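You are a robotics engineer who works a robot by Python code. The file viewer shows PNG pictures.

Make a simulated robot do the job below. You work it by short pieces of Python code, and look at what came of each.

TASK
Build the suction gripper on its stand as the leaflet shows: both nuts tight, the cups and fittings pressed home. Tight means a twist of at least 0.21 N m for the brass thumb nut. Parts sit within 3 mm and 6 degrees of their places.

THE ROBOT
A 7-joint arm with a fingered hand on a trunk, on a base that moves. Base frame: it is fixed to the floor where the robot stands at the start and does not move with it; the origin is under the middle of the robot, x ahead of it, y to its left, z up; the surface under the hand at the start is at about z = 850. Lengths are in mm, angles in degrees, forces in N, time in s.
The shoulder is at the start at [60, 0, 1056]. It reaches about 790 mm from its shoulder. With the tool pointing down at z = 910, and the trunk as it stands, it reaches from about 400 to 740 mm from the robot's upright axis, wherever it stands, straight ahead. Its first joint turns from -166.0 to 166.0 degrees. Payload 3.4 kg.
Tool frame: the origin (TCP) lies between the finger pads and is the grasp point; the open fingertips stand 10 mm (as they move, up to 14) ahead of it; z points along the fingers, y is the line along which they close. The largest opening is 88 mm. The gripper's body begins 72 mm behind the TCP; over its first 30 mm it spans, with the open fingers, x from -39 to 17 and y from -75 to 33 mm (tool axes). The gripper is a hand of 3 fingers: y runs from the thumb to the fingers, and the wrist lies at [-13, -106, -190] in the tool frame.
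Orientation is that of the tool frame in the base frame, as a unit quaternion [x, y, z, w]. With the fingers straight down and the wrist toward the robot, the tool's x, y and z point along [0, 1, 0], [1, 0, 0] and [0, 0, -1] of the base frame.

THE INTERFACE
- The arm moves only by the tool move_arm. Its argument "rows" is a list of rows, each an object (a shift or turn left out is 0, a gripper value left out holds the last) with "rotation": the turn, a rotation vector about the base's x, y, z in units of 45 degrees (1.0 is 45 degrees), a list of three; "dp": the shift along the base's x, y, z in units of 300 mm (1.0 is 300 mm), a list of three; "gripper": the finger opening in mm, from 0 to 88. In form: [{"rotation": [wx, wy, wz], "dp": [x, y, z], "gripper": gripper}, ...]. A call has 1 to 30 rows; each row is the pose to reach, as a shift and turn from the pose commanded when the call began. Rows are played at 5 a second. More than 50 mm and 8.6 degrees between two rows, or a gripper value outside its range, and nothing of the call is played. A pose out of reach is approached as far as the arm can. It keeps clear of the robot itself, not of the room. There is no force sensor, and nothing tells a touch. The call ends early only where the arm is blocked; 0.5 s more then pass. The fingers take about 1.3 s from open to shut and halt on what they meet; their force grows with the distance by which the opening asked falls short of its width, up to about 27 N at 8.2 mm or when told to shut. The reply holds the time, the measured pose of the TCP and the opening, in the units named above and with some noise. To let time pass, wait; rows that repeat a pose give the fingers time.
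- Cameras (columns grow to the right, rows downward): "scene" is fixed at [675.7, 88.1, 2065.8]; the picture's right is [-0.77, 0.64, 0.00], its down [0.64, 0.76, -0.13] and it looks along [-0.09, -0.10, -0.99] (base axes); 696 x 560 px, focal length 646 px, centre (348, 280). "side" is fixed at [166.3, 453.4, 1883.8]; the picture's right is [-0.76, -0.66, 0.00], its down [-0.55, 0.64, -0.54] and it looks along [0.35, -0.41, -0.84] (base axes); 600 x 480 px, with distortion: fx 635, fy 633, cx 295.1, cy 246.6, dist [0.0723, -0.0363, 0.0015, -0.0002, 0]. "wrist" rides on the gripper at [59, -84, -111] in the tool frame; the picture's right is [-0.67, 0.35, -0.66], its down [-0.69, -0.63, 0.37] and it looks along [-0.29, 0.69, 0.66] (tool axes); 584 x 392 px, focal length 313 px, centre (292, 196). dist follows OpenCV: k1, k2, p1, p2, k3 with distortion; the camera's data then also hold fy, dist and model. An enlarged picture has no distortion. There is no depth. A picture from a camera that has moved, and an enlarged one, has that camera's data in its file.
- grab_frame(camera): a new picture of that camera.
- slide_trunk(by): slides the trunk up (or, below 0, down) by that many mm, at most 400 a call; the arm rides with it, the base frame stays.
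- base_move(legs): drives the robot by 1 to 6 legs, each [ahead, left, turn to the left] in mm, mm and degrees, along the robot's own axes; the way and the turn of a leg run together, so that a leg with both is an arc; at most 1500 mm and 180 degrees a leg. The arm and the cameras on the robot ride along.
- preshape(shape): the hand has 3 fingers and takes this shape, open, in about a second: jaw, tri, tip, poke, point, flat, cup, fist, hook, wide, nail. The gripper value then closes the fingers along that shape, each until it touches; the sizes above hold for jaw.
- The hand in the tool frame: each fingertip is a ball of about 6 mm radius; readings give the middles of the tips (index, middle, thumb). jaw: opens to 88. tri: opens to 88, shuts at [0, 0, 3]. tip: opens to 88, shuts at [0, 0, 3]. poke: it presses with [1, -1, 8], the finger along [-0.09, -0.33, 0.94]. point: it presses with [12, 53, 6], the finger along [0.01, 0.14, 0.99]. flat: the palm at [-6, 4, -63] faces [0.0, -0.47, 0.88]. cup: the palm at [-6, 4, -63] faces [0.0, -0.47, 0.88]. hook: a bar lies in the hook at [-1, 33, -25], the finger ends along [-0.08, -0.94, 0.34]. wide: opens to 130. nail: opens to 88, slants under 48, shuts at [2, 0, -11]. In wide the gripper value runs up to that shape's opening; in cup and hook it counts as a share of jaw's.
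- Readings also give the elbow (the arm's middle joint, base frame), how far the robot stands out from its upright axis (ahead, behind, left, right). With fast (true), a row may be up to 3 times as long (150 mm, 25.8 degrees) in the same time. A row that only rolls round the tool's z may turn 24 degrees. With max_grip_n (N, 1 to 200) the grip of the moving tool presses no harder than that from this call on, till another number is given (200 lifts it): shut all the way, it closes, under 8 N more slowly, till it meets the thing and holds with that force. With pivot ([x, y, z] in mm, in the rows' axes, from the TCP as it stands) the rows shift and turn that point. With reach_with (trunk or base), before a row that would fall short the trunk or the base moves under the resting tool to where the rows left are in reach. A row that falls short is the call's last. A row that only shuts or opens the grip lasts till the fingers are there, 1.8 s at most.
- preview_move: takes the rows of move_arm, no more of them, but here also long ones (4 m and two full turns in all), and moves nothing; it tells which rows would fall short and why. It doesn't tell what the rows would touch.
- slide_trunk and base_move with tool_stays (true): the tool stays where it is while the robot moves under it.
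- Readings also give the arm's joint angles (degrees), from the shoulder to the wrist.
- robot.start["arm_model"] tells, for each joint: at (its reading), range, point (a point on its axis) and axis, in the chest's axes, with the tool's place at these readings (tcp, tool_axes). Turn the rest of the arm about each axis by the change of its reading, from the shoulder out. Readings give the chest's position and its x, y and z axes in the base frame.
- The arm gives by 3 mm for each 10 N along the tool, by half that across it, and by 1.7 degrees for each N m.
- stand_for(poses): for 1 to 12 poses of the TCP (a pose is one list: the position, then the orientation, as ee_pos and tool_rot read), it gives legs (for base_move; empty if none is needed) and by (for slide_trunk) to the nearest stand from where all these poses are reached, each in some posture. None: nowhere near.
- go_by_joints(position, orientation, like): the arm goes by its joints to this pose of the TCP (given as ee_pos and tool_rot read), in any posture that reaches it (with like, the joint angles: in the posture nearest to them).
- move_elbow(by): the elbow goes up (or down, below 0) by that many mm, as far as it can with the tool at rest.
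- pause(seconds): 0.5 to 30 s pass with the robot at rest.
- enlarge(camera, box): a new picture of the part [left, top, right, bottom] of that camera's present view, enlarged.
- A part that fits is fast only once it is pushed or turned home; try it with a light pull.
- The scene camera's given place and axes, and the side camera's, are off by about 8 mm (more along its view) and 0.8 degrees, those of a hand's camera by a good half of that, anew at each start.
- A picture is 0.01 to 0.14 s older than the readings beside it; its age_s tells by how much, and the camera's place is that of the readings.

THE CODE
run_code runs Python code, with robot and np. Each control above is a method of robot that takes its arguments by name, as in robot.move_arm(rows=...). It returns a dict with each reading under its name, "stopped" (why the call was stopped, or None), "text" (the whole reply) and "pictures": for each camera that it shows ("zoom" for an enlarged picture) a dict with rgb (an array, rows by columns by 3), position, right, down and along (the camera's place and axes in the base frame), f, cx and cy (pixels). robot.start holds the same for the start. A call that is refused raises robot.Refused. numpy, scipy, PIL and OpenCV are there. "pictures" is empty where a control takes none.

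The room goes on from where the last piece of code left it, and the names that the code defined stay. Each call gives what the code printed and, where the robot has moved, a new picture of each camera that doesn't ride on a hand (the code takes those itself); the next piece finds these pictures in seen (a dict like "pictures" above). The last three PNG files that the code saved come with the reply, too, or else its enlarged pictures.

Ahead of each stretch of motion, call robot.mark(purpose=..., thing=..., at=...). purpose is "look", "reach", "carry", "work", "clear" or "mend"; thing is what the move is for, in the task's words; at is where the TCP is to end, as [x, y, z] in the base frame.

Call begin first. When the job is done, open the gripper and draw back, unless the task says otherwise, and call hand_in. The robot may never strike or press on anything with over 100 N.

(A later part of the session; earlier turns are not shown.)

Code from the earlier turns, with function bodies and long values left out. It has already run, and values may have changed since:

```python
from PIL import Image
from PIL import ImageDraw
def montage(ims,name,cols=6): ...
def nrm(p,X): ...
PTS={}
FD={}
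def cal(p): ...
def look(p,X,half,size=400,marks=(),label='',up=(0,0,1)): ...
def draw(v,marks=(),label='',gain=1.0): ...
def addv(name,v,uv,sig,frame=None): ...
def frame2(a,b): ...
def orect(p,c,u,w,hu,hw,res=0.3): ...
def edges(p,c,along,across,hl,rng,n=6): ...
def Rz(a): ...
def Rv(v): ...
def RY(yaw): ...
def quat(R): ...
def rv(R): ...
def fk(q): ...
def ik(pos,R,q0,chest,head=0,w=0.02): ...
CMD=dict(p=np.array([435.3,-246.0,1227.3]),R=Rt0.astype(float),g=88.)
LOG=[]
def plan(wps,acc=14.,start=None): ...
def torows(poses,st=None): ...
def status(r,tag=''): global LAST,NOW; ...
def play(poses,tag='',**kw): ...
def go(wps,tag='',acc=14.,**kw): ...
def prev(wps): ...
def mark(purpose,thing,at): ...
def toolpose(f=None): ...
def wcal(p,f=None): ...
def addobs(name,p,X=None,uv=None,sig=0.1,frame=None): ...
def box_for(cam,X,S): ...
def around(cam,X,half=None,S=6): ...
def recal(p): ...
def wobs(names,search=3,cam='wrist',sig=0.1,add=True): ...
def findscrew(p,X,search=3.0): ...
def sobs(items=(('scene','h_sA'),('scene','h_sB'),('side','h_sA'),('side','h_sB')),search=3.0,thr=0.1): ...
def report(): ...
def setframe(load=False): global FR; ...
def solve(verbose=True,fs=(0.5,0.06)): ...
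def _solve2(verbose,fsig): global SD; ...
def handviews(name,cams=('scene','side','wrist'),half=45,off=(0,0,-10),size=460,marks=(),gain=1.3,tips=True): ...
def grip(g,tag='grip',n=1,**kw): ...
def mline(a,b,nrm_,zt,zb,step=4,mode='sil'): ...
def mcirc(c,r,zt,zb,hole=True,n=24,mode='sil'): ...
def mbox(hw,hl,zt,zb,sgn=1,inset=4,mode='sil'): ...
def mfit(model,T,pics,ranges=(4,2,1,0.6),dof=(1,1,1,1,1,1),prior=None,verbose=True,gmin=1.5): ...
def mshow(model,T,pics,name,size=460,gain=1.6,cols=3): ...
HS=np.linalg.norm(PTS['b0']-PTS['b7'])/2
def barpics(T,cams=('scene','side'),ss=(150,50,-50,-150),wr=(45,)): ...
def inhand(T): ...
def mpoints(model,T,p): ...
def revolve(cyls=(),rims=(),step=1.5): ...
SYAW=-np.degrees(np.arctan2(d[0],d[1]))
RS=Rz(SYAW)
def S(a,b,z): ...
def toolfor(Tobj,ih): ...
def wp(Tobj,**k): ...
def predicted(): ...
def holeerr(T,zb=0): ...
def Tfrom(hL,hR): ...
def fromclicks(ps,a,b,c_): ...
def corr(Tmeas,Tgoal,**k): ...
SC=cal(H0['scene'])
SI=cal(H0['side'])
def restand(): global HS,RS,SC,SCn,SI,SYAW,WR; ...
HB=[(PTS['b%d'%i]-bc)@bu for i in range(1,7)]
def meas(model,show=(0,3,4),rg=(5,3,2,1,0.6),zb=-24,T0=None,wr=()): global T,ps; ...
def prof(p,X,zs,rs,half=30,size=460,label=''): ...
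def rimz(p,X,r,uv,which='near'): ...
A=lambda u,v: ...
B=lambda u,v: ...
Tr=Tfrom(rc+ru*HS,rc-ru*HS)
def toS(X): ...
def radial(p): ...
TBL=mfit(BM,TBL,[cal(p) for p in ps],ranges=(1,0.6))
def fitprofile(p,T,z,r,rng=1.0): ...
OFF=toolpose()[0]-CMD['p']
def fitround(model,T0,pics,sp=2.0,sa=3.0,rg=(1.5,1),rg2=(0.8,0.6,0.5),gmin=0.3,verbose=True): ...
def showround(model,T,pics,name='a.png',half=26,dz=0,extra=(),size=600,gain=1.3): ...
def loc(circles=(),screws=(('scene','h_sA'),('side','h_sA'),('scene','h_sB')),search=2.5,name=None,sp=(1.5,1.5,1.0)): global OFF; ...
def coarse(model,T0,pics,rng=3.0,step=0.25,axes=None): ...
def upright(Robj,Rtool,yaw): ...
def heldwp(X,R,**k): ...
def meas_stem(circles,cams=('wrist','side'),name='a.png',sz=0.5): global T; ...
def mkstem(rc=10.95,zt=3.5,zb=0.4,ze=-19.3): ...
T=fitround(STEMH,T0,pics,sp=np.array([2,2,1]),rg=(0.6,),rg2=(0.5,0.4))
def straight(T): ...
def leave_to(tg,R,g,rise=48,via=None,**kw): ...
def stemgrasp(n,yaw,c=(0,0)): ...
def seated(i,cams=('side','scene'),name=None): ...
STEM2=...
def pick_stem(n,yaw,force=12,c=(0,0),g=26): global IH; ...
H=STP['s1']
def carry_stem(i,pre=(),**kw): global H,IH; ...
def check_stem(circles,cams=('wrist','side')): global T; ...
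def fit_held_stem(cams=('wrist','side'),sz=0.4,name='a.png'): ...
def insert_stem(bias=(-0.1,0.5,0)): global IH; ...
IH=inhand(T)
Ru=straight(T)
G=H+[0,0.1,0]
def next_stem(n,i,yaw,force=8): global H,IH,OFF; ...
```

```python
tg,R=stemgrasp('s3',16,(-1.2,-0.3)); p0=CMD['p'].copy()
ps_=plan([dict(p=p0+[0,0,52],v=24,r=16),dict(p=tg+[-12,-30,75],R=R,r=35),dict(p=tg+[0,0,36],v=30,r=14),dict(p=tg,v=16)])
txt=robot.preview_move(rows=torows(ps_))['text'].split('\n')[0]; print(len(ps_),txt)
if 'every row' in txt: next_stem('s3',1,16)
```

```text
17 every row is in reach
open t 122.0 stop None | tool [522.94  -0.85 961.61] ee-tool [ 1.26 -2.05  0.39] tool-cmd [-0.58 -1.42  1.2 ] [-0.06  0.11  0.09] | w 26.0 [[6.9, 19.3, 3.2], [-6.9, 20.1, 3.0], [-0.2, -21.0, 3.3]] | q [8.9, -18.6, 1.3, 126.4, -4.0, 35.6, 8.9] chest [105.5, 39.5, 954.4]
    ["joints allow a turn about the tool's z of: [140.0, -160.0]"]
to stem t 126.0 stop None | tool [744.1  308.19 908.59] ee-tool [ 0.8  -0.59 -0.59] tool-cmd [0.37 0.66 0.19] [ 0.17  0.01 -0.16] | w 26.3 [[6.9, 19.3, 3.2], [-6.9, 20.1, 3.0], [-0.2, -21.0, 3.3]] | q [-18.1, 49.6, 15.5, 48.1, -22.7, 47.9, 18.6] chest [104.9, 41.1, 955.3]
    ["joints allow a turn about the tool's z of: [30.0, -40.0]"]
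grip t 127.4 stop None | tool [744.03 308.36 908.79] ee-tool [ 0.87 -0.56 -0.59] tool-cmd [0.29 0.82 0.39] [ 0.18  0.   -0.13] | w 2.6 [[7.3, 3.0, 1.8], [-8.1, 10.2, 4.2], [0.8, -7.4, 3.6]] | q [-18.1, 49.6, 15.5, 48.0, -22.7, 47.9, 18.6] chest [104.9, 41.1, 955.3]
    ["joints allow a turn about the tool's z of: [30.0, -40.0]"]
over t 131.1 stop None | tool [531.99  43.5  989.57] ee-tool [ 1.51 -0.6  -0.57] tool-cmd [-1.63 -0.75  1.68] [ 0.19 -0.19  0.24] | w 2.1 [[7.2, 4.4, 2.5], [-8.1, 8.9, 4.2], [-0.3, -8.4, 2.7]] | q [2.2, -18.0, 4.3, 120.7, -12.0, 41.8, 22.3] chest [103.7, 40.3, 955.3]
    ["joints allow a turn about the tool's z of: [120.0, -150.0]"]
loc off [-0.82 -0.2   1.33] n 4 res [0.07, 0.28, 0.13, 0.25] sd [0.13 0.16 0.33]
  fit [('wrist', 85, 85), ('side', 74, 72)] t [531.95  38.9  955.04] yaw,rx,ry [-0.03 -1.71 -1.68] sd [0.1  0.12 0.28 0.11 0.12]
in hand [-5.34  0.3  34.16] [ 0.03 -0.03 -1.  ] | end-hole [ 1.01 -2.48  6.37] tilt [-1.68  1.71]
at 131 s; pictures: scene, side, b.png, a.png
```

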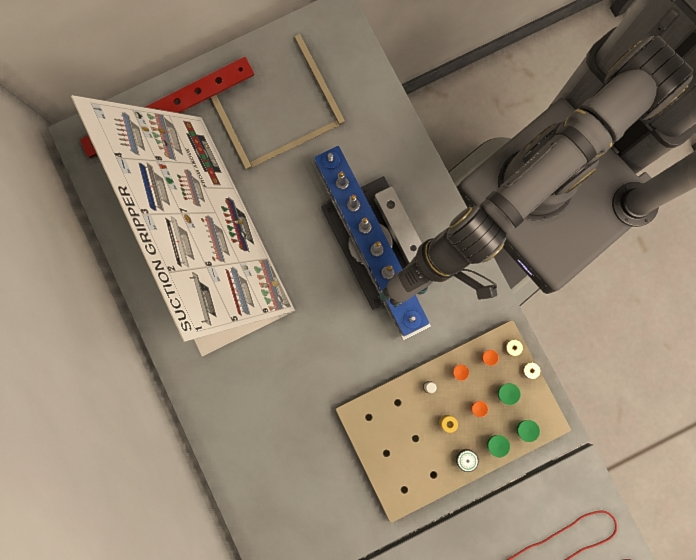

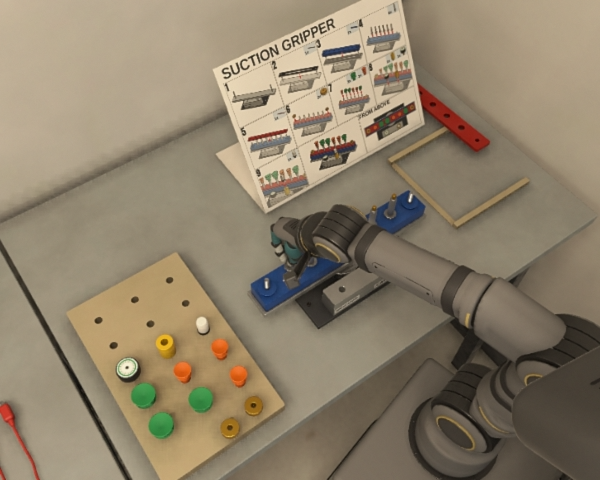

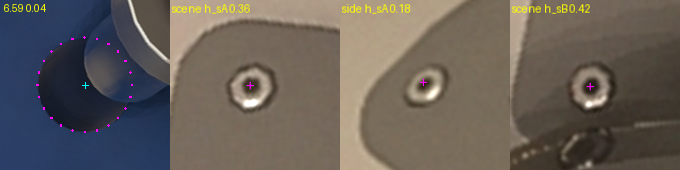

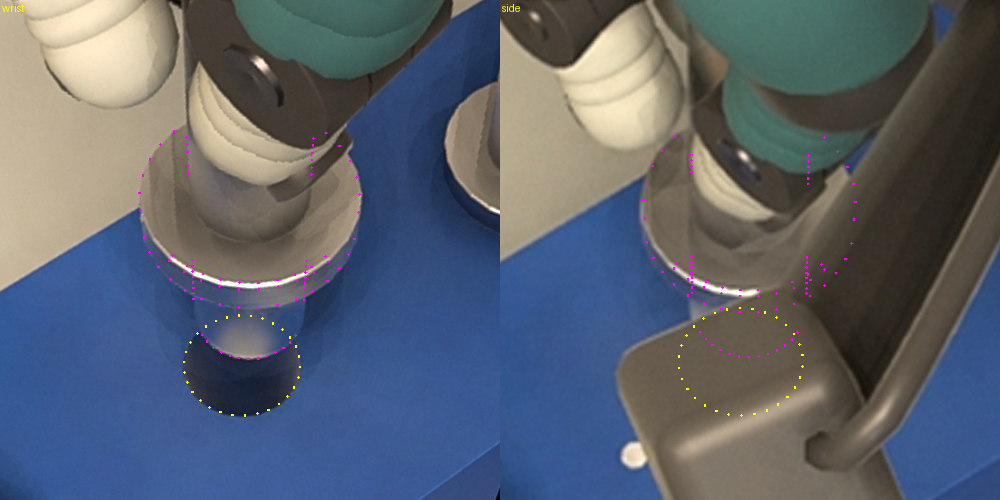

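```python
IH=inhand(T); go([corr(T,(H+[0,0,22.5],straight(T)),v=3)],'trim',acc=3)
loc([(H,6.55,(100,260))],name='b.png'); fit_held_stem()
```

```text
trim t 132.5 stop None | tool [533.65  44.07 986.  ] ee-tool [ 1.05 -0.57 -1.1 ] tool-cmd [-0.52 -1.08  1.87] [-0.02  0.04  0.34] | w 2.2 [[7.2, 4.4, 2.5], [-8.1, 8.9, 4.2], [-0.3, -8.4, 2.7]] | q [1.7, -16.5, 3.2, 119.4, -9.8, 43.2, 20.7] chest [103.7, 40.3, 955.3]
    ["joints allow a turn about the tool's z of: [120.0, -140.0]"]
loc off [-0.96  0.26  2.25] n 4 res [0.07, 0.13, 0.69, 0.14] sd [0.13 0.16 0.35]
  fit [('wrist', 85, 85), ('side', 58, 55)] t [531.11  41.22 952.52] yaw,rx,ry [ 0.   -0.46  0.2 ] sd [0.1  0.12 0.27 0.12 0.12]
in hand [-5.28  0.15 33.76] [ 0.03 -0.03 -1.  ] | end-hole [-0.49  0.27  3.83] tilt [0.2  0.46]
at 133 s; pictures: scene, side, b.png, a.png
```

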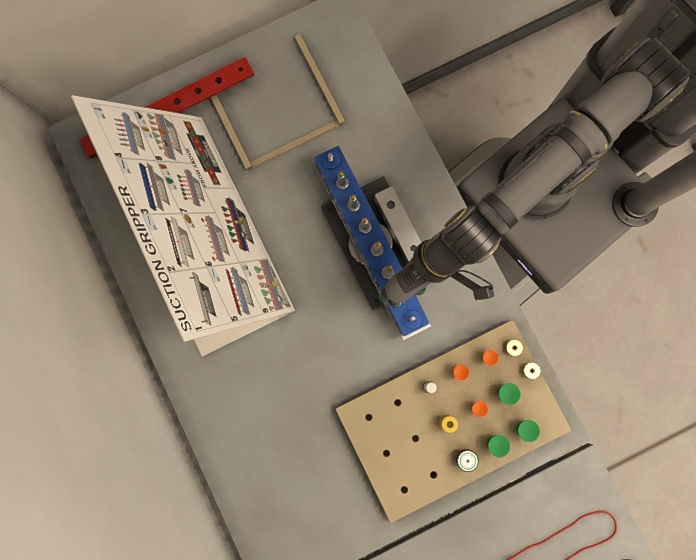

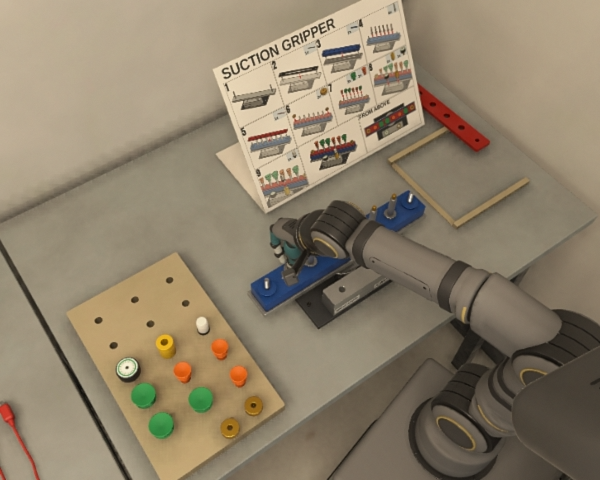

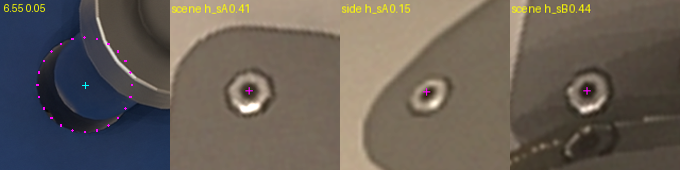

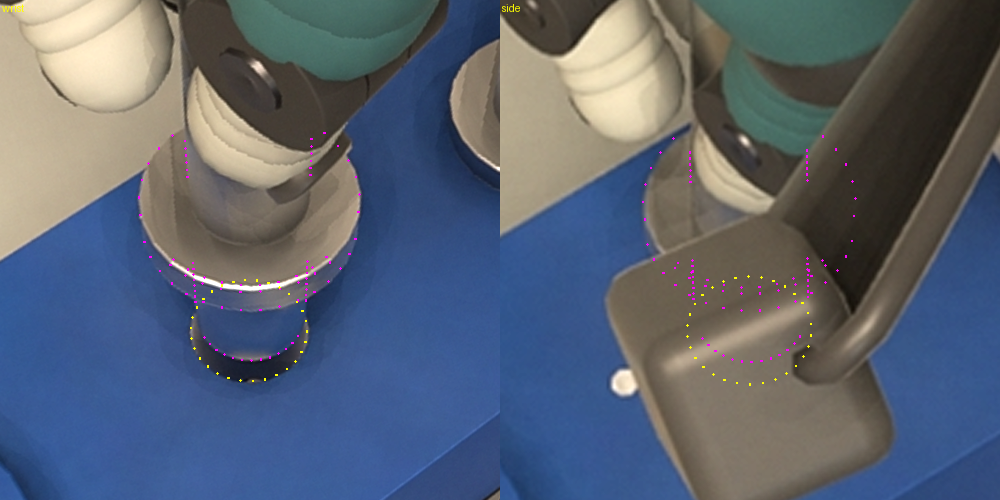

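```python
insert_stem(bias=(-0.2,0.1,0)); check_stem([],cams=('wrist',))
```

```text
insert t 134.7 stop None | tool [533.76  43.86 961.66] ee-tool [ 1.04 -1.16 -0.26] tool-cmd [-0.51 -0.7   2.33] [-0.13 -0.13  0.24] | w 3.7 [[7.2, 4.4, 2.5], [-6.5, 9.4, 3.4], [-0.3, -8.4, 2.7]] | q [2.0, -15.9, 3.2, 123.5, -10.2, 38.2, 21.5] chest [103.5, 40.4, 955.3]
    ["joints allow a turn about the tool's z of: [130.0, -150.0]"]
loc off [-1.17  0.21  2.11] n 3 res [0.02, 0.05, 0.02] sd [0.18 0.19 0.49]
  fit [('wrist', 53, 50)] t [531.39  40.53 929.7 ] yaw,rx,ry [-0.   -0.36 -1.15] sd [0.18 0.23 0.41 0.61 0.48]
in hand [-5.44  0.32 31.61] | collar-hole [-0.14 -0.26  1.01] tilt [-1.15  0.36]
at 135 s; pictures: scene, side, a.png
```

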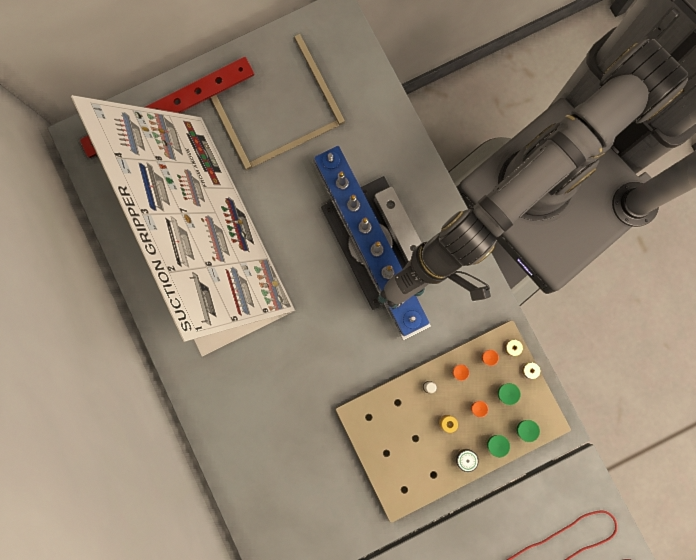

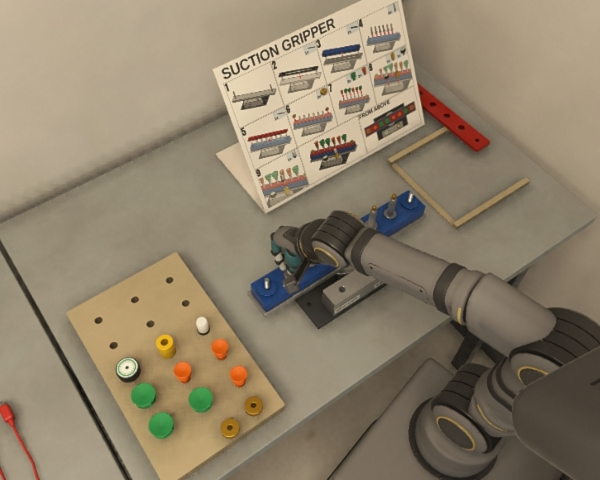

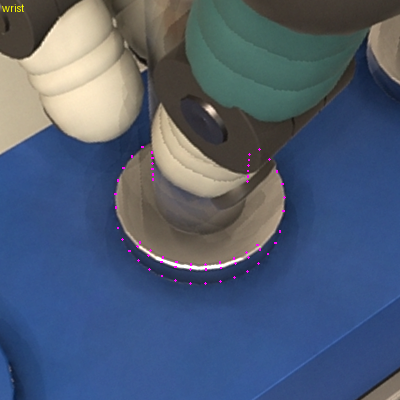

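```python
RM=mbox(20.02,180.05,0,-8,inset=5)
for y in HB: RM+=mcirc([0,y],7.1,0,0,mode='top')
for s in (1,-1): RM+=mcirc([0,s*HS],4.65,0,0,mode='top')
Tr=mfit(RM,Tr,[SC,SI],ranges=(1.5,1,0.6))
print(toS(Tr[0]),toS(Tr[0]+Tr[1]@[0,180,0]),toS(Tr[0]+Tr[1]@[0,-180,-8]))
def sgrid(p,a,b,z,ha,hb,res,step=20,gain=1.4):
    im=Image.fromarray(np.clip(orect(p,S(a,b,z),RS[:,1],RS[:,0],hb,ha,res)*gain,0,255).astype(np.uint8)); d=ImageDraw.Draw(im); W,Hh=im.size
    for x in np.arange(np.ceil((a-ha)/step)*step,a+ha,step):
        v=Hh/2-(x-a)/res; d.text((2,v-5),'%g'%x,fill=(255,255,0))
        for y in np.arange(np.ceil((b-hb)/step)*step,b+hb,step):
            u=W/2-(y-b)/res; d.point([u,v],fill=(255,255,0)); d.point([u+1,v],fill=(255,255,0))
    for y in np.arange(np.ceil((b-hb)/step)*step,b+hb,step*2):
        u=W/2-(y-b)/res; d.text((u-8,2),'%g'%y,fill=(255,255,0))
    return im
montage([sgrid(p,50,-370,861,170,160,0.4) for p in (SC,SI)],'a.png')
for z in (849,855,859,861,863):
    print(z,[edges(p,S(-58,-330,z),RS[:,1],RS[:,0],10,(-20,20),4) for p in (SC,SI)])
```

```text
fit [('scene', 278, 261), ('side', 272, 242)] t [ 628.82 -530.13  865.35] yaw,rx,ry [76.45  2.65 -0.72] sd [0.03 0.02 0.04 0.02 0.06 0.01]
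[ 229.64 -419.41  865.35] [  49.84 -419.96  873.67] [ 409.08 -418.77  849.03]
849 [[(-10.05, 163), (1.1, 61), (1.7, 135), (3.45, 46)], [(-7.8, 22), (-3.5, 89), (8.15, 89), (9.9, 13)]]
855 [[(-9.15, 164), (2.0, 60), (2.6, 135), (4.35, 46)], [(-10.05, 23), (-5.8, 89), (5.8, 90), (7.55, 13)]]
859 [[(-8.5, 162), (2.6, 63), (3.2, 131), (4.9, 48)], [(-11.55, 23), (-7.3, 89), (4.25, 91), (5.95, 13)]]
861 [[(-8.2, 164), (2.85, 62), (3.5, 133), (5.2, 49)], [(-12.3, 24), (-8.05, 89), (3.5, 91), (5.2, 13)]]
863 [[(-7.9, 166), (3.15, 60), (3.75, 135), (5.45, 48)], [(-13.05, 24), (-8.8, 89), (2.7, 90), (4.4, 13)]]
at 135 s; pictures: a.png
```

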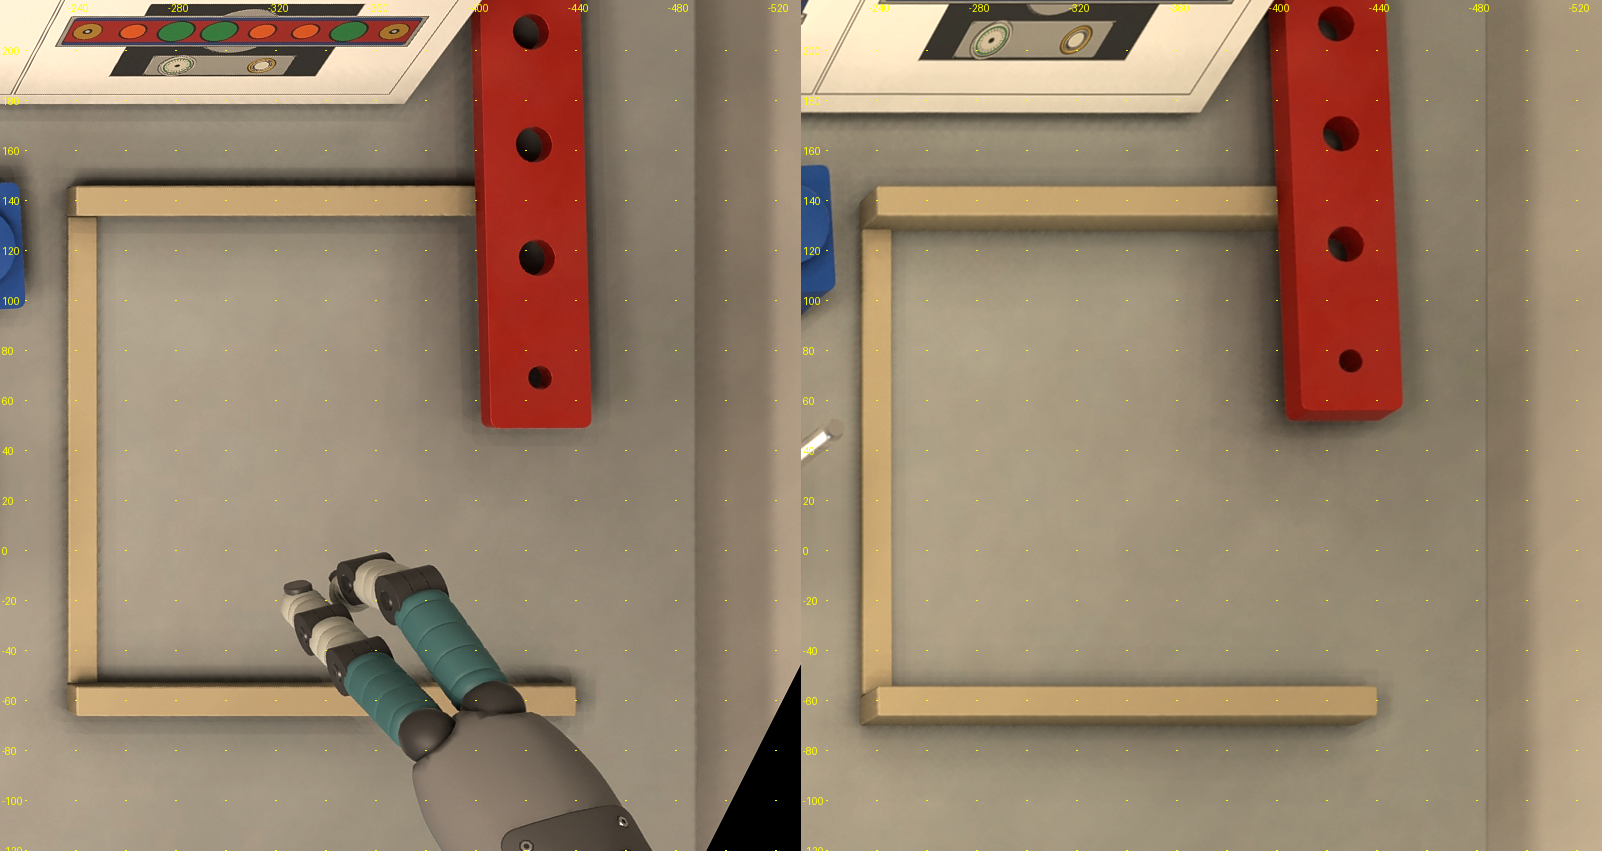

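```python
mark('clear','stem',CMD['p']+[0,0,55]); grip(28,'open')
RYAW=SYAW-90; Rr=RY(RYAW)
gp=Tr[0]+Tr[1]@[0,155,-4]; print(toS(gp))
tg=gp+[0,0,3.0]; p0=CMD['p'].copy()
wps=[dict(p=p0+[0,0,62],v=24,r=16),dict(p=S(15,-190,1022),R=RY(SYAW-45),r=70,g=45),dict(p=S(66,-405,940),R=Rr,g=58,r=40),dict(p=tg+[0,0,25],v=30,r=12),dict(p=tg,v=14)]
ps_=plan(wps); txt=robot.preview_move(rows=torows(ps_))['text'].split('\n')[0]; print(len(ps_),txt)
if 'every row' in txt:
    mark('reach','red bar',tg); go(wps,'to red',max_grip_n=200); OFF=np.zeros(3)
    loc([],name='b.png',search=3.5); hv=handviews('a.png',half=50,off=(0,0,0))
```

```text
open t 136.2 stop None | tool [533.82  43.81 961.52] ee-tool [ 1.18  0.29 -1.32] tool-cmd [-0.45 -0.75  2.19] [-0.11 -0.2   0.34] | w 28.7 [[7.1, 19.8, 3.5], [-6.7, 19.8, 3.6], [-0.4, -21.3, 1.2]] | q [2.0, -15.8, 3.2, 123.6, -10.2, 38.1, 21.5] chest [103.7, 40.3, 955.3]
    ["joints allow a turn about the tool's z of: [130.0, -150.0]"]
[  74.63 -419.83  868.52]
22 every row is in reach
to red t 141.4 stop None | tool [ 479.35 -494.45  872.99] ee-tool [ 0.15 -0.75 -1.69] tool-cmd [ 1.22 -0.69  1.47] [-0.05 -0.12 -0.03] | w 56.5 [[7.1, 34.8, 2.8], [-7.4, 35.5, 3.0], [0.3, -36.1, 1.6]] | q [41.4, 54.7, -25.8, 48.2, -8.7, 55.6, 54.7] chest [105.2, 37.9, 954.7]
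    ["joints allow a turn about the tool's z of: [10.0, -90.0]"]
loc off [-2.76 -2.44  0.71] n 1 res [0.17] sd [0.41 0.89 0.82]
at 141 s; pictures: scene, side, b.png, a.png
```

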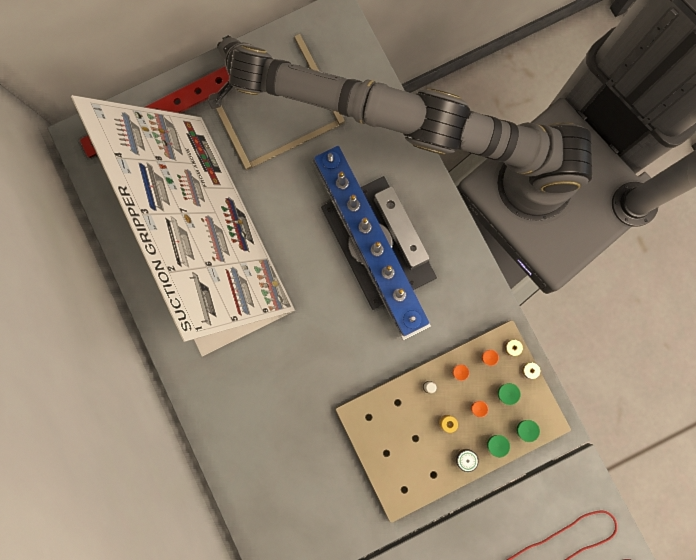

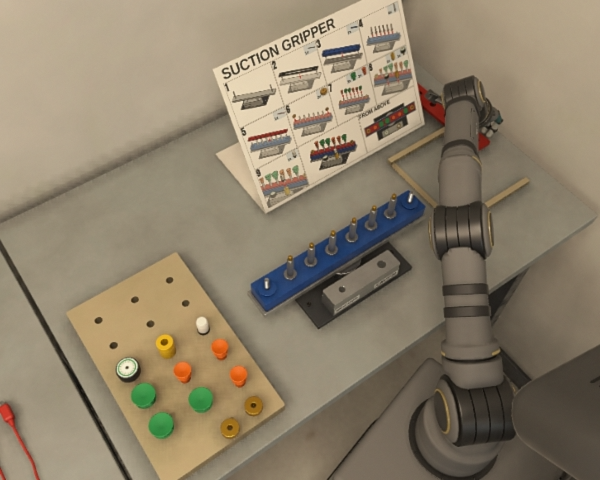

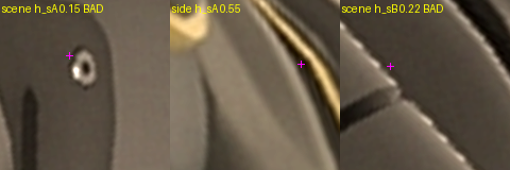

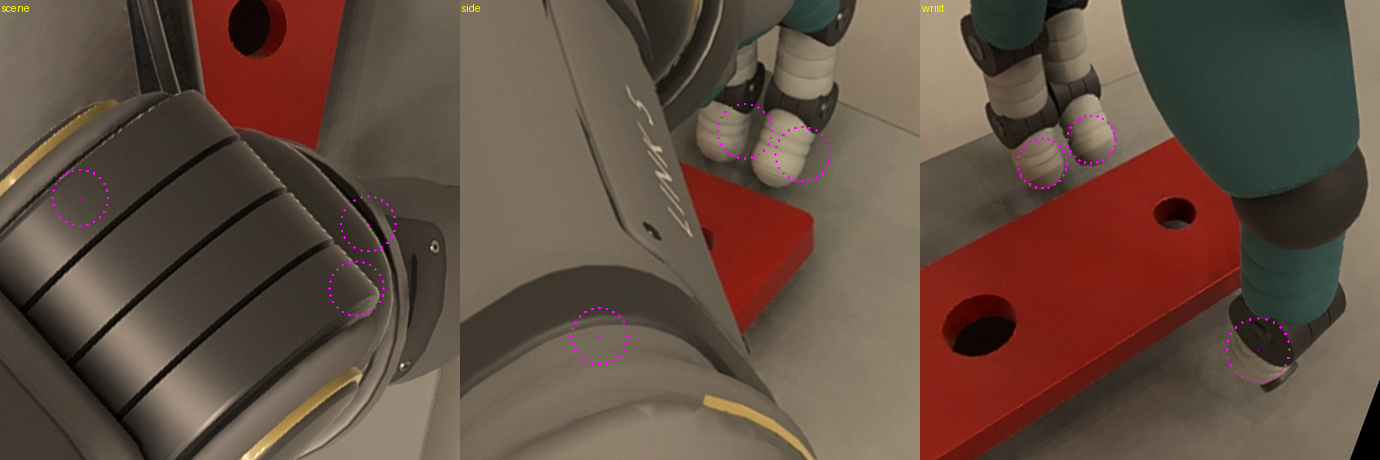

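```python
OFF=np.zeros(3); FD[FR][:3]=OFF
def locmodel(model,Tobj,pts,S_=2.2,rg=(3,2,1,0.6),name=None):
    global OFF
    pics=[around('wrist',Tobj[0]+Tobj[1]@np.array(q,float),S=S_) for q in pts]
    T2=mfit(model,Tobj,pics,ranges=rg,dof=(1,1,1,0,0,0))
    if name: mshow(model,T2,pics,name)
    FD[FR][:3]+=Tobj[0]-T2[0]; OFF=FD[FR][:3].copy(); print('off',OFF)
locmodel(RM,Tr,[(0,140,0),(0,85,0)],name='b.png')
print('bar mid-height point in tool',toolpose()[1].T@(gp-toolpose()[0]))
pb_=barpics(TBL,wr=()); BM2=mbox(25.05,180.1,0,-24,inset=5)
for s in (1,-1): BM2+=mcirc([0,s*HS],16,4.2,4.2,hole=False,mode='far')
TBL2=mfit(BM2,TBL,pb_,ranges=(1.5,1,0.6),dof=(1,1,0,0,0,1)); holeerr(TBL2,-24)
for i,y in enumerate(HB): PTS['c%d'%(i+1)]=TBL2[0]+TBL2[1]@[0,y,0]
ims=[]
for i in range(1,7):
    Ts,pp=seated(i); v=look(pp[0],Ts[0]+[0,0,30],34,280); P,_=mpoints(STEM2,Ts,pp[0]); ims.append(draw(v,[('pts',Ts[0]+P[::2]@Ts[1].T)],str(i),1.3)); print('   in stand frame',toS(Ts[0])-[0,HB[i-1],0],toS(Ts[0]+Ts[1]@[0,0,50])-[0,HB[i-1],0])
montage(ims,'a.png')
```

```text
fit [('wrist', 88, 86), ('wrist', 91, 91)] t [ 627.57 -529.45  865.93] yaw,rx,ry [76.45  2.65 -0.72] sd [0.05 0.02 0.06]
off [ 1.26 -0.68 -0.58]
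bar mid-height point in tool [-1.39 -0.36  2.41]
  fit [('scene', 92, 87), ('scene', 91, 91), ('scene', 92, 92), ('scene', 89, 89), ('side', 91, 59), ('side', 93, 46), ('side', 97, 59), ('side', 81, 69)] t [504.7  -68.04 928.72] yaw,rx,ry [-13.72  -0.01   0.23] sd [0.01 0.02 0.  ]
tL hole-stud (across, along, z) [ -0.69  -0.12 -56.76]
tR hole-stud (across, along, z) [ -0.65   0.18 -56.74]
  fit [('side', 84, 80), ('scene', 87, 76)] t [531.5   40.33 928.91] yaw,rx,ry [-0.   -0.05  0.28] sd [0.04 0.03 0.07 0.05 0.06]
1 collar-hole [ 0.11 -0.99  0.21] top-hole [ 0.4  -0.94 60.51]
   in stand frame [ -0.24  -0.9  928.91] [ -0.02  -0.8  978.91]
  fit [('side', 85, 81), ('scene', 87, 74)] t [521.22  -2.56 928.96] yaw,rx,ry [-0.    0.01  0.12] sd [0.03 0.03 0.07 0.05 0.05]
2 collar-hole [ 0.5  -0.14  0.26] top-hole [ 0.63 -0.15 60.56]
   in stand frame [ -0.05   0.02 928.96] [  0.05   0.04 978.96]
  fit [('side', 83, 78), ('scene', 86, 70)] t [509.57 -45.95 928.95] yaw,rx,ry [-0.   -0.05  0.11] sd [0.03 0.03 0.07 0.05 0.06]
3 collar-hole [-0.46  0.22  0.24] top-hole [-0.35  0.27 60.54]
   in stand frame [ -1.07   0.14 928.95] [ -0.99   0.21 978.95]
  fit [('side', 84, 83), ('scene', 87, 69)] t [499.27 -90.88 928.89] yaw,rx,ry [-0.    0.04  0.07] sd [0.03 0.04 0.07 0.06 0.05]
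4 collar-hole [-0.09 -0.96  0.17] top-hole [-0.02 -1.01 60.47]
   in stand frame [ -0.43  -0.92 928.89] [ -0.36  -0.94 978.89]
  fit [('side', 85, 83), ('scene', 83, 69)] t [ 489.03 -134.65  928.74] yaw,rx,ry [-0.    0.08  0.04] sd [0.03 0.04 0.07 0.06 0.05]
5 collar-hole [ 0.34 -1.01  0.01] top-hole [ 0.39 -1.1  60.31]
   in stand frame [  0.01  -0.87 928.74] [  0.07  -0.92 978.74]
  fit [('side', 85, 84), ('scene', 83, 74)] t [ 478.4  -178.28  928.83] yaw,rx,ry [ 0.    0.12 -0.03] sd [0.03 0.04 0.07 0.06 0.05]
6 collar-hole [ 0.4  -0.89  0.09] top-hole [ 0.37 -1.01 60.39]
   in stand frame [  0.04  -0.73 928.83] [  0.04  -0.84 978.83]
at 141 s; pictures: b.png, a.png
```

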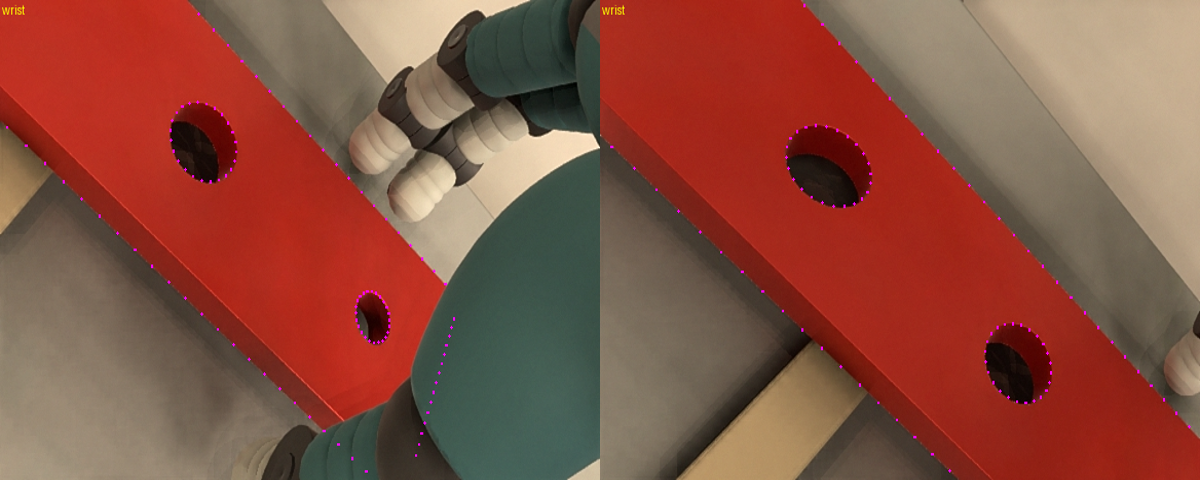

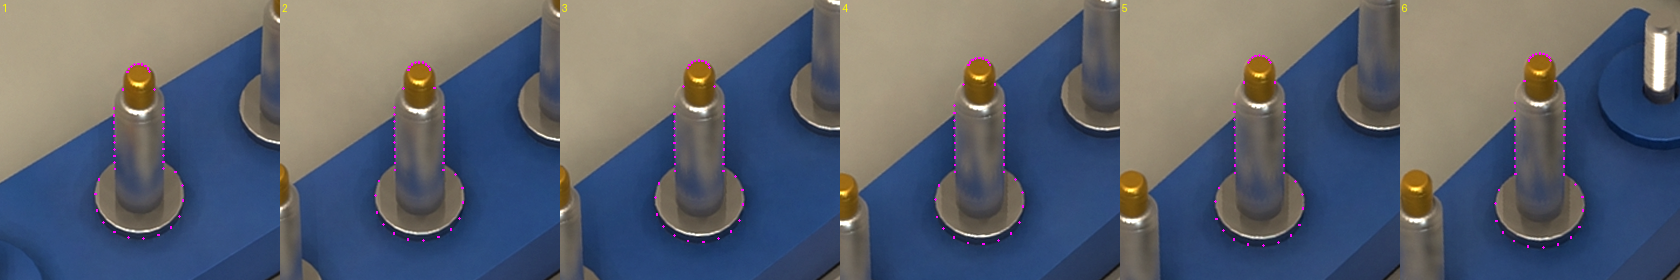

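```python
grip(0,max_grip_n=14)
p0=CMD['p'].copy(); D=lambda a,z: p0+RS@[a,0,0]+[0,0,z]
mark('carry','red bar',D(-160,-3))
wps=[dict(p=D(-2,6),v=8,r=5),dict(p=D(-75,11),v=22,r=20),dict(p=D(-125,18),v=22,r=15),dict(p=D(-158,24),v=16,r=10),dict(p=D(-160,-2.6),v=8)]
prev(wps); go(wps,'draw',acc=6); setframe(); FD[FR][:3]=OFF
T0=(S(69.6,-419.7,869.3),RS@Rz(90)); ps=barpics(T0,wr=())
T=mfit(RM,T0,ps,ranges=(5,3,2,1,0.6)); print(toS(T[0])); mshow(RM,T,[ps[i] for i in (0,2,3,4,6,7)],'a.png')
```

```text
grip t 143.6 stop None | tool [ 479.2  -494.51  873.21] ee-tool [ 0.2  -0.89 -1.81] tool-cmd [ 1.07 -0.76  1.69] [-0.06 -0.12 -0.07] | w 34.2 [[7.9, 23.3, 2.9], [-6.9, 23.0, 3.9], [-0.5, -24.7, 1.6]] | q [41.4, 54.7, -25.9, 48.2, -8.7, 55.6, 54.8] chest [105.2, 37.8, 954.7]
    ["joints allow a turn about the tool's z of: [10.0, -90.0]"]
13 rows; every row is in reach
draw t 147.1 stop None | tool [ 323.89 -456.    870.29] ee-tool [-1.29 -0.7  -0.49] tool-cmd [ 1.19 -0.2   1.37] [-0.05 -0.13  0.07] | w 33.8 [[7.9, 23.3, 2.9], [-6.9, 23.0, 3.9], [-0.5, -24.7, 1.6]] | q [40.6, 27.3, -32.4, 94.8, -13.8, 32.0, 47.5] chest [105.0, 38.0, 954.7]
    ["joints allow a turn about the tool's z of: [80.0, -130.0]"]
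  fit [('scene', 132, 119), ('scene', 238, 226), ('scene', 248, 243), ('scene', 145, 140), ('side', 85, 75), ('side', 171, 161), ('side', 251, 246), ('side', 175, 172)] t [ 472.86 -489.83  869.75] yaw,rx,ry [77.07  0.29 -0.77] sd [0.02 0.01 0.02 0.01 0.04 0.01]
[  68.57 -417.26  869.75]
at 147 s; pictures: scene, side, a.png
```

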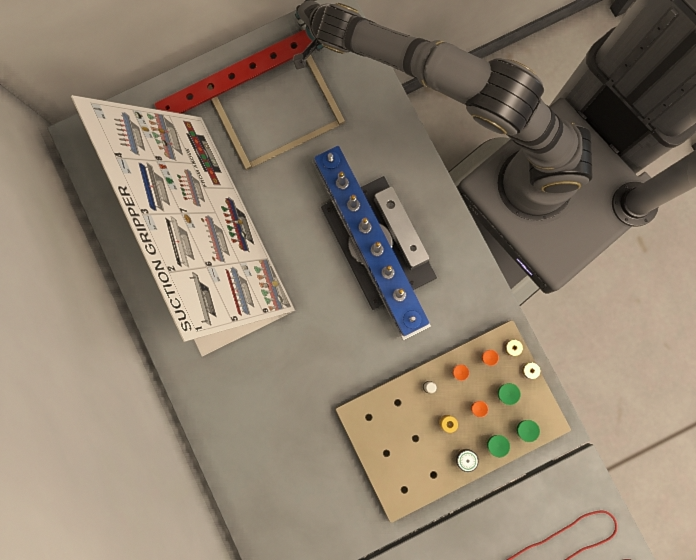

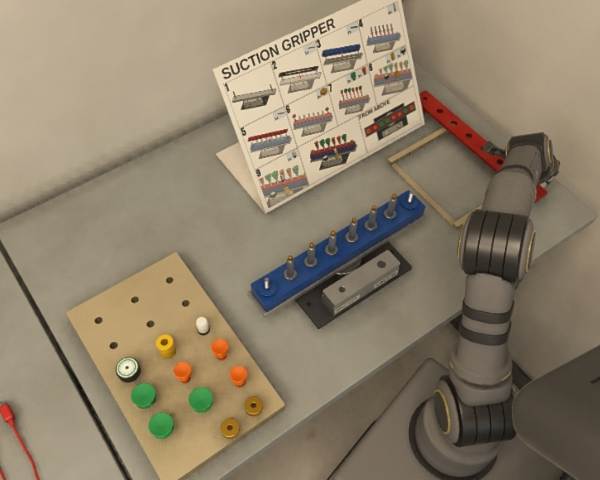

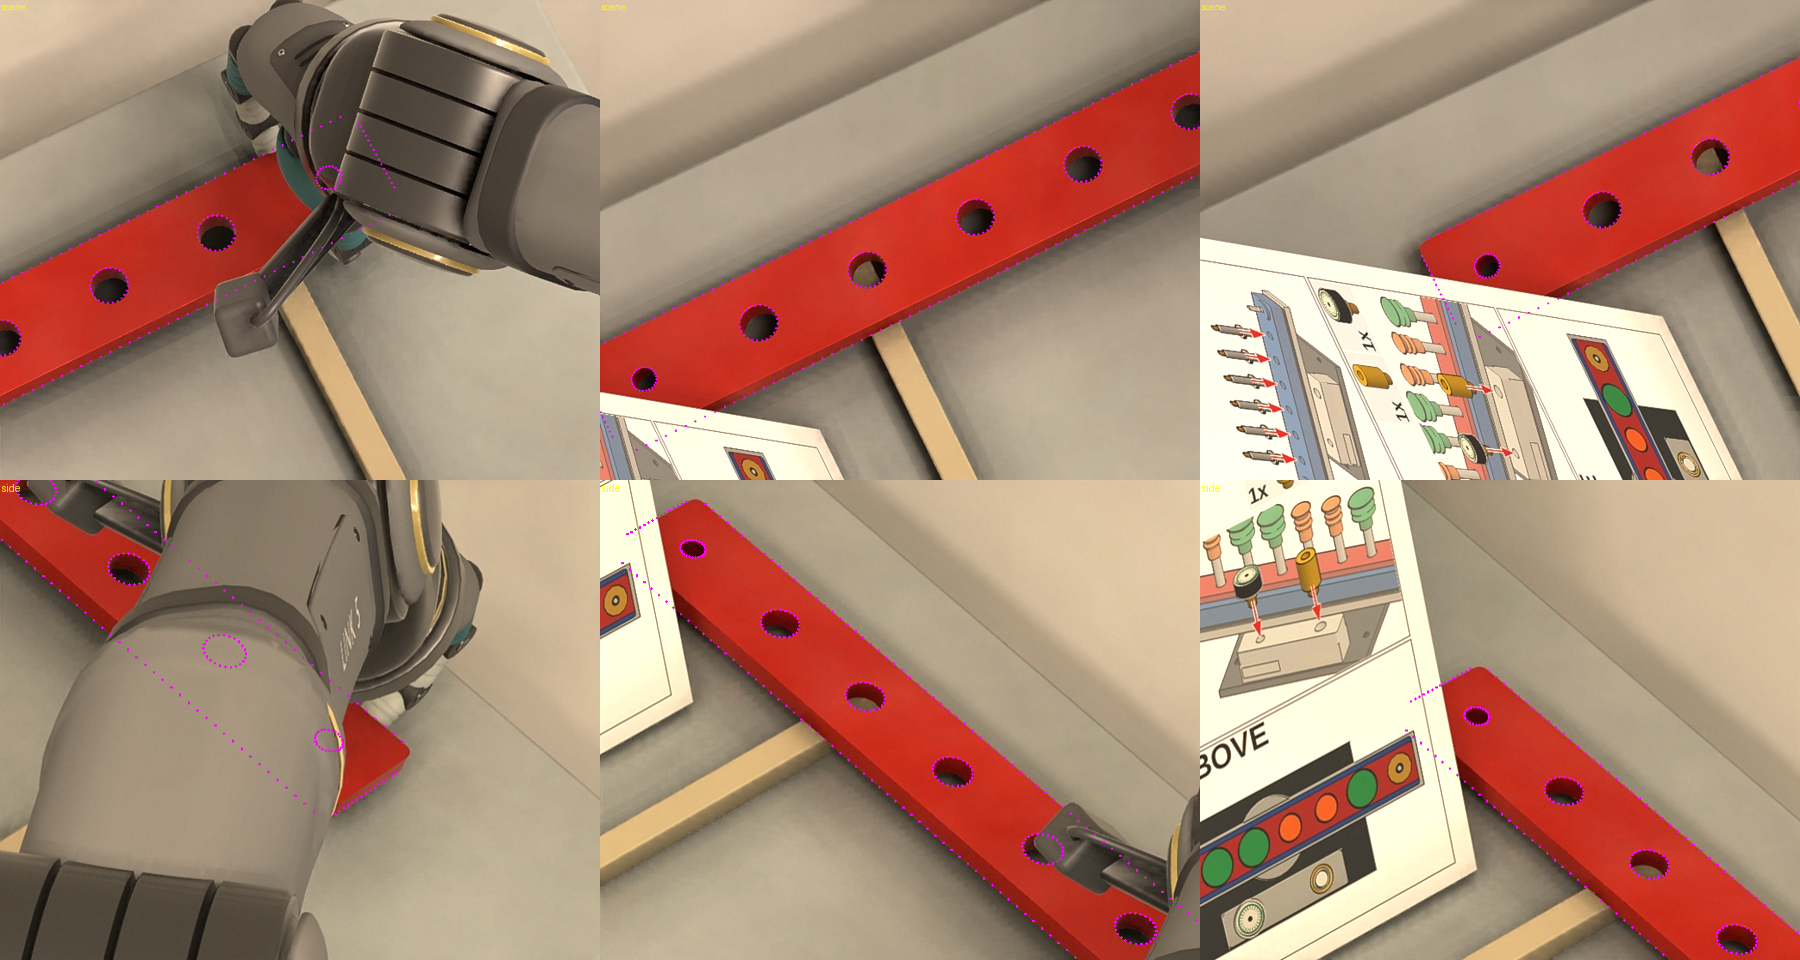

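```python
grip(55,'open',max_grip_n=200)
Tr=(T[0]*[1,1,0]+[0,0,869.3],Rz(77.07)); Rr=RY(77.07-180)
tg=Tr[0]+[0,0,-4+3.2]-Rr@np.array([0.2,-0.4,0])-OFF
mark('reach','red bar',tg); p0=CMD['p'].copy()
go([dict(p=p0+[0,0,14],v=10,r=7),dict(p=tg+[0,0,14],R=Rr,v=36,r=12),dict(p=tg,v=10)],'to middle',acc=10); setframe(); FD[FR][:3]=OFF
ps=barpics(Tr,wr=()); Tr=mfit(RM,Tr,ps,ranges=(2,1,0.6))
locmodel(RM,Tr,[(0,-20,0),(0,-70,0)],name='a.png')
print('bar centre in tool',toolpose()[1].T@(Tr[0]-[0,0,4]-toolpose()[0]))
```

```text
open t 148.4 stop None | tool [ 323.37 -456.43  869.96] ee-tool [-1.27 -0.67 -0.46] tool-cmd [ 0.67 -0.63  1.04] [-0.03 -0.13  0.05] | w 54.9 [[8.4, 33.1, 4.2], [-6.7, 34.1, 3.5], [-0.1, -34.2, 3.0]] | q [40.7, 27.4, -32.3, 94.7, -13.8, 32.0, 47.4] chest [104.9, 38.0, 954.7]
    ["joints allow a turn about the tool's z of: [80.0, -130.0]"]
to middle t 151.0 stop None | tool [ 471.96 -490.8   870.23] ee-tool [ 0.64 -1.    0.27] tool-cmd [ 0.64 -1.31  1.15] [0.22 0.   0.05] | w 55.8 [[8.4, 33.1, 4.2], [-6.7, 34.1, 3.5], [-0.3, -34.9, 3.0]] | q [41.1, 52.0, -25.0, 53.1, -10.0, 53.2, 54.5] chest [105.3, 37.9, 955.0]
    ["joints allow a turn about the tool's z of: [20.0, -90.0]"]
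  fit [('scene', 136, 128), ('scene', 189, 168), ('scene', 184, 162), ('scene', 148, 141), ('side', 172, 170), ('side', 177, 173), ('side', 167, 155), ('side', 85, 79)] t [ 472.72 -489.83  869.46] yaw,rx,ry [77.11  0.06 -0.65] sd [0.02 0.01 0.02 0.01 0.04 0.01]
  fit [('wrist', 96, 95), ('wrist', 99, 99)] t [ 471.98 -490.11  868.68] yaw,rx,ry [77.11  0.06 -0.65] sd [0.04 0.02 0.05]
off [ 1.99 -0.4   0.19]
bar centre in tool [-0.59  0.09  3.82]
at 151 s; pictures: scene, side, a.png
```

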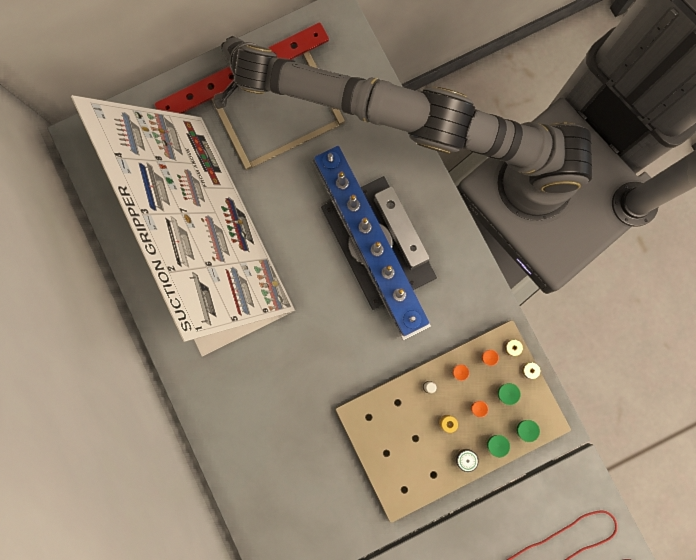

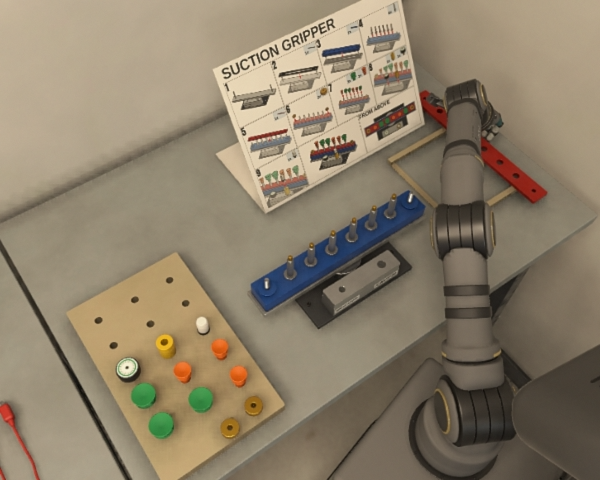

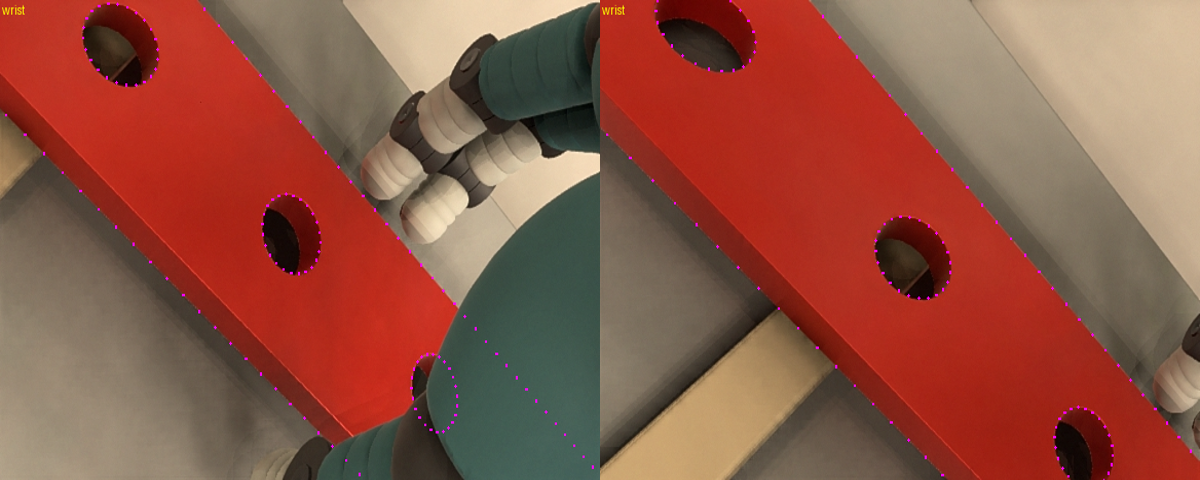

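```python
IH=inhand(Tr)
grip(0,max_grip_n=22)
mark('carry','red bar',S(0,0,940))
p0=CMD['p'].copy()
go([dict(p=p0+[0,0,12],v=8,r=6),dict(p=p0+RS@[-25,3,45],v=18)],'lift',acc=6); setframe(); FD[FR][:3]=OFF
T=predicted(); ps=barpics(T,wr=())
T=mfit(RM,T,ps,ranges=(7,5,3,2,1,0.6)); mshow(RM,T,[ps[i] for i in (0,3,4,7)],'a.png',cols=2)
print(toS(T[0]),inhand(T)[0])
```

```text
grip t 152.7 stop None | tool [ 471.83 -490.84  870.01] ee-tool [ 0.57 -1.06  0.29] tool-cmd [ 0.51 -1.35  0.93] [ 0.21 -0.03  0.06] | w 31.6 [[8.2, 21.8, 2.9], [-8.1, 21.9, 2.1], [0.0, -24.8, 1.8]] | q [41.1, 52.0, -25.0, 53.2, -10.0, 53.1, 54.5] chest [105.2, 37.9, 955.0]
    ["joints allow a turn about the tool's z of: [20.0, -90.0]"]
lift t 154.3 stop None | tool [ 447.74 -480.54  915.  ] ee-tool [-0.14 -1.26 -0.6 ] tool-cmd [-0.01  0.11  0.92] [ 0.2  -0.05  0.04] | w 31.3 [[8.2, 21.8, 2.9], [-8.1, 21.9, 2.1], [0.0, -24.8, 1.8]] | q [40.7, 43.5, -25.8, 59.3, -10.6, 54.3, 51.2] chest [105.3, 37.8, 955.0]
    ["joints allow a turn about the tool's z of: [20.0, -90.0]"]
  fit [('scene', 128, 116), ('scene', 170, 151), ('scene', 180, 165), ('scene', 152, 149), ('side', 166, 165), ('side', 164, 160), ('side', 171, 157), ('side', 101, 93)] t [ 448.48 -479.98  914.  ] yaw,rx,ry [77.25 -0.39 -0.7 ] sd [0.02 0.01 0.02 0.01 0.04 0.01]
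[  42.55 -413.48  914.  ] [-1.46 -0.76  0.27]
at 154 s; pictures: scene, side, a.png
```

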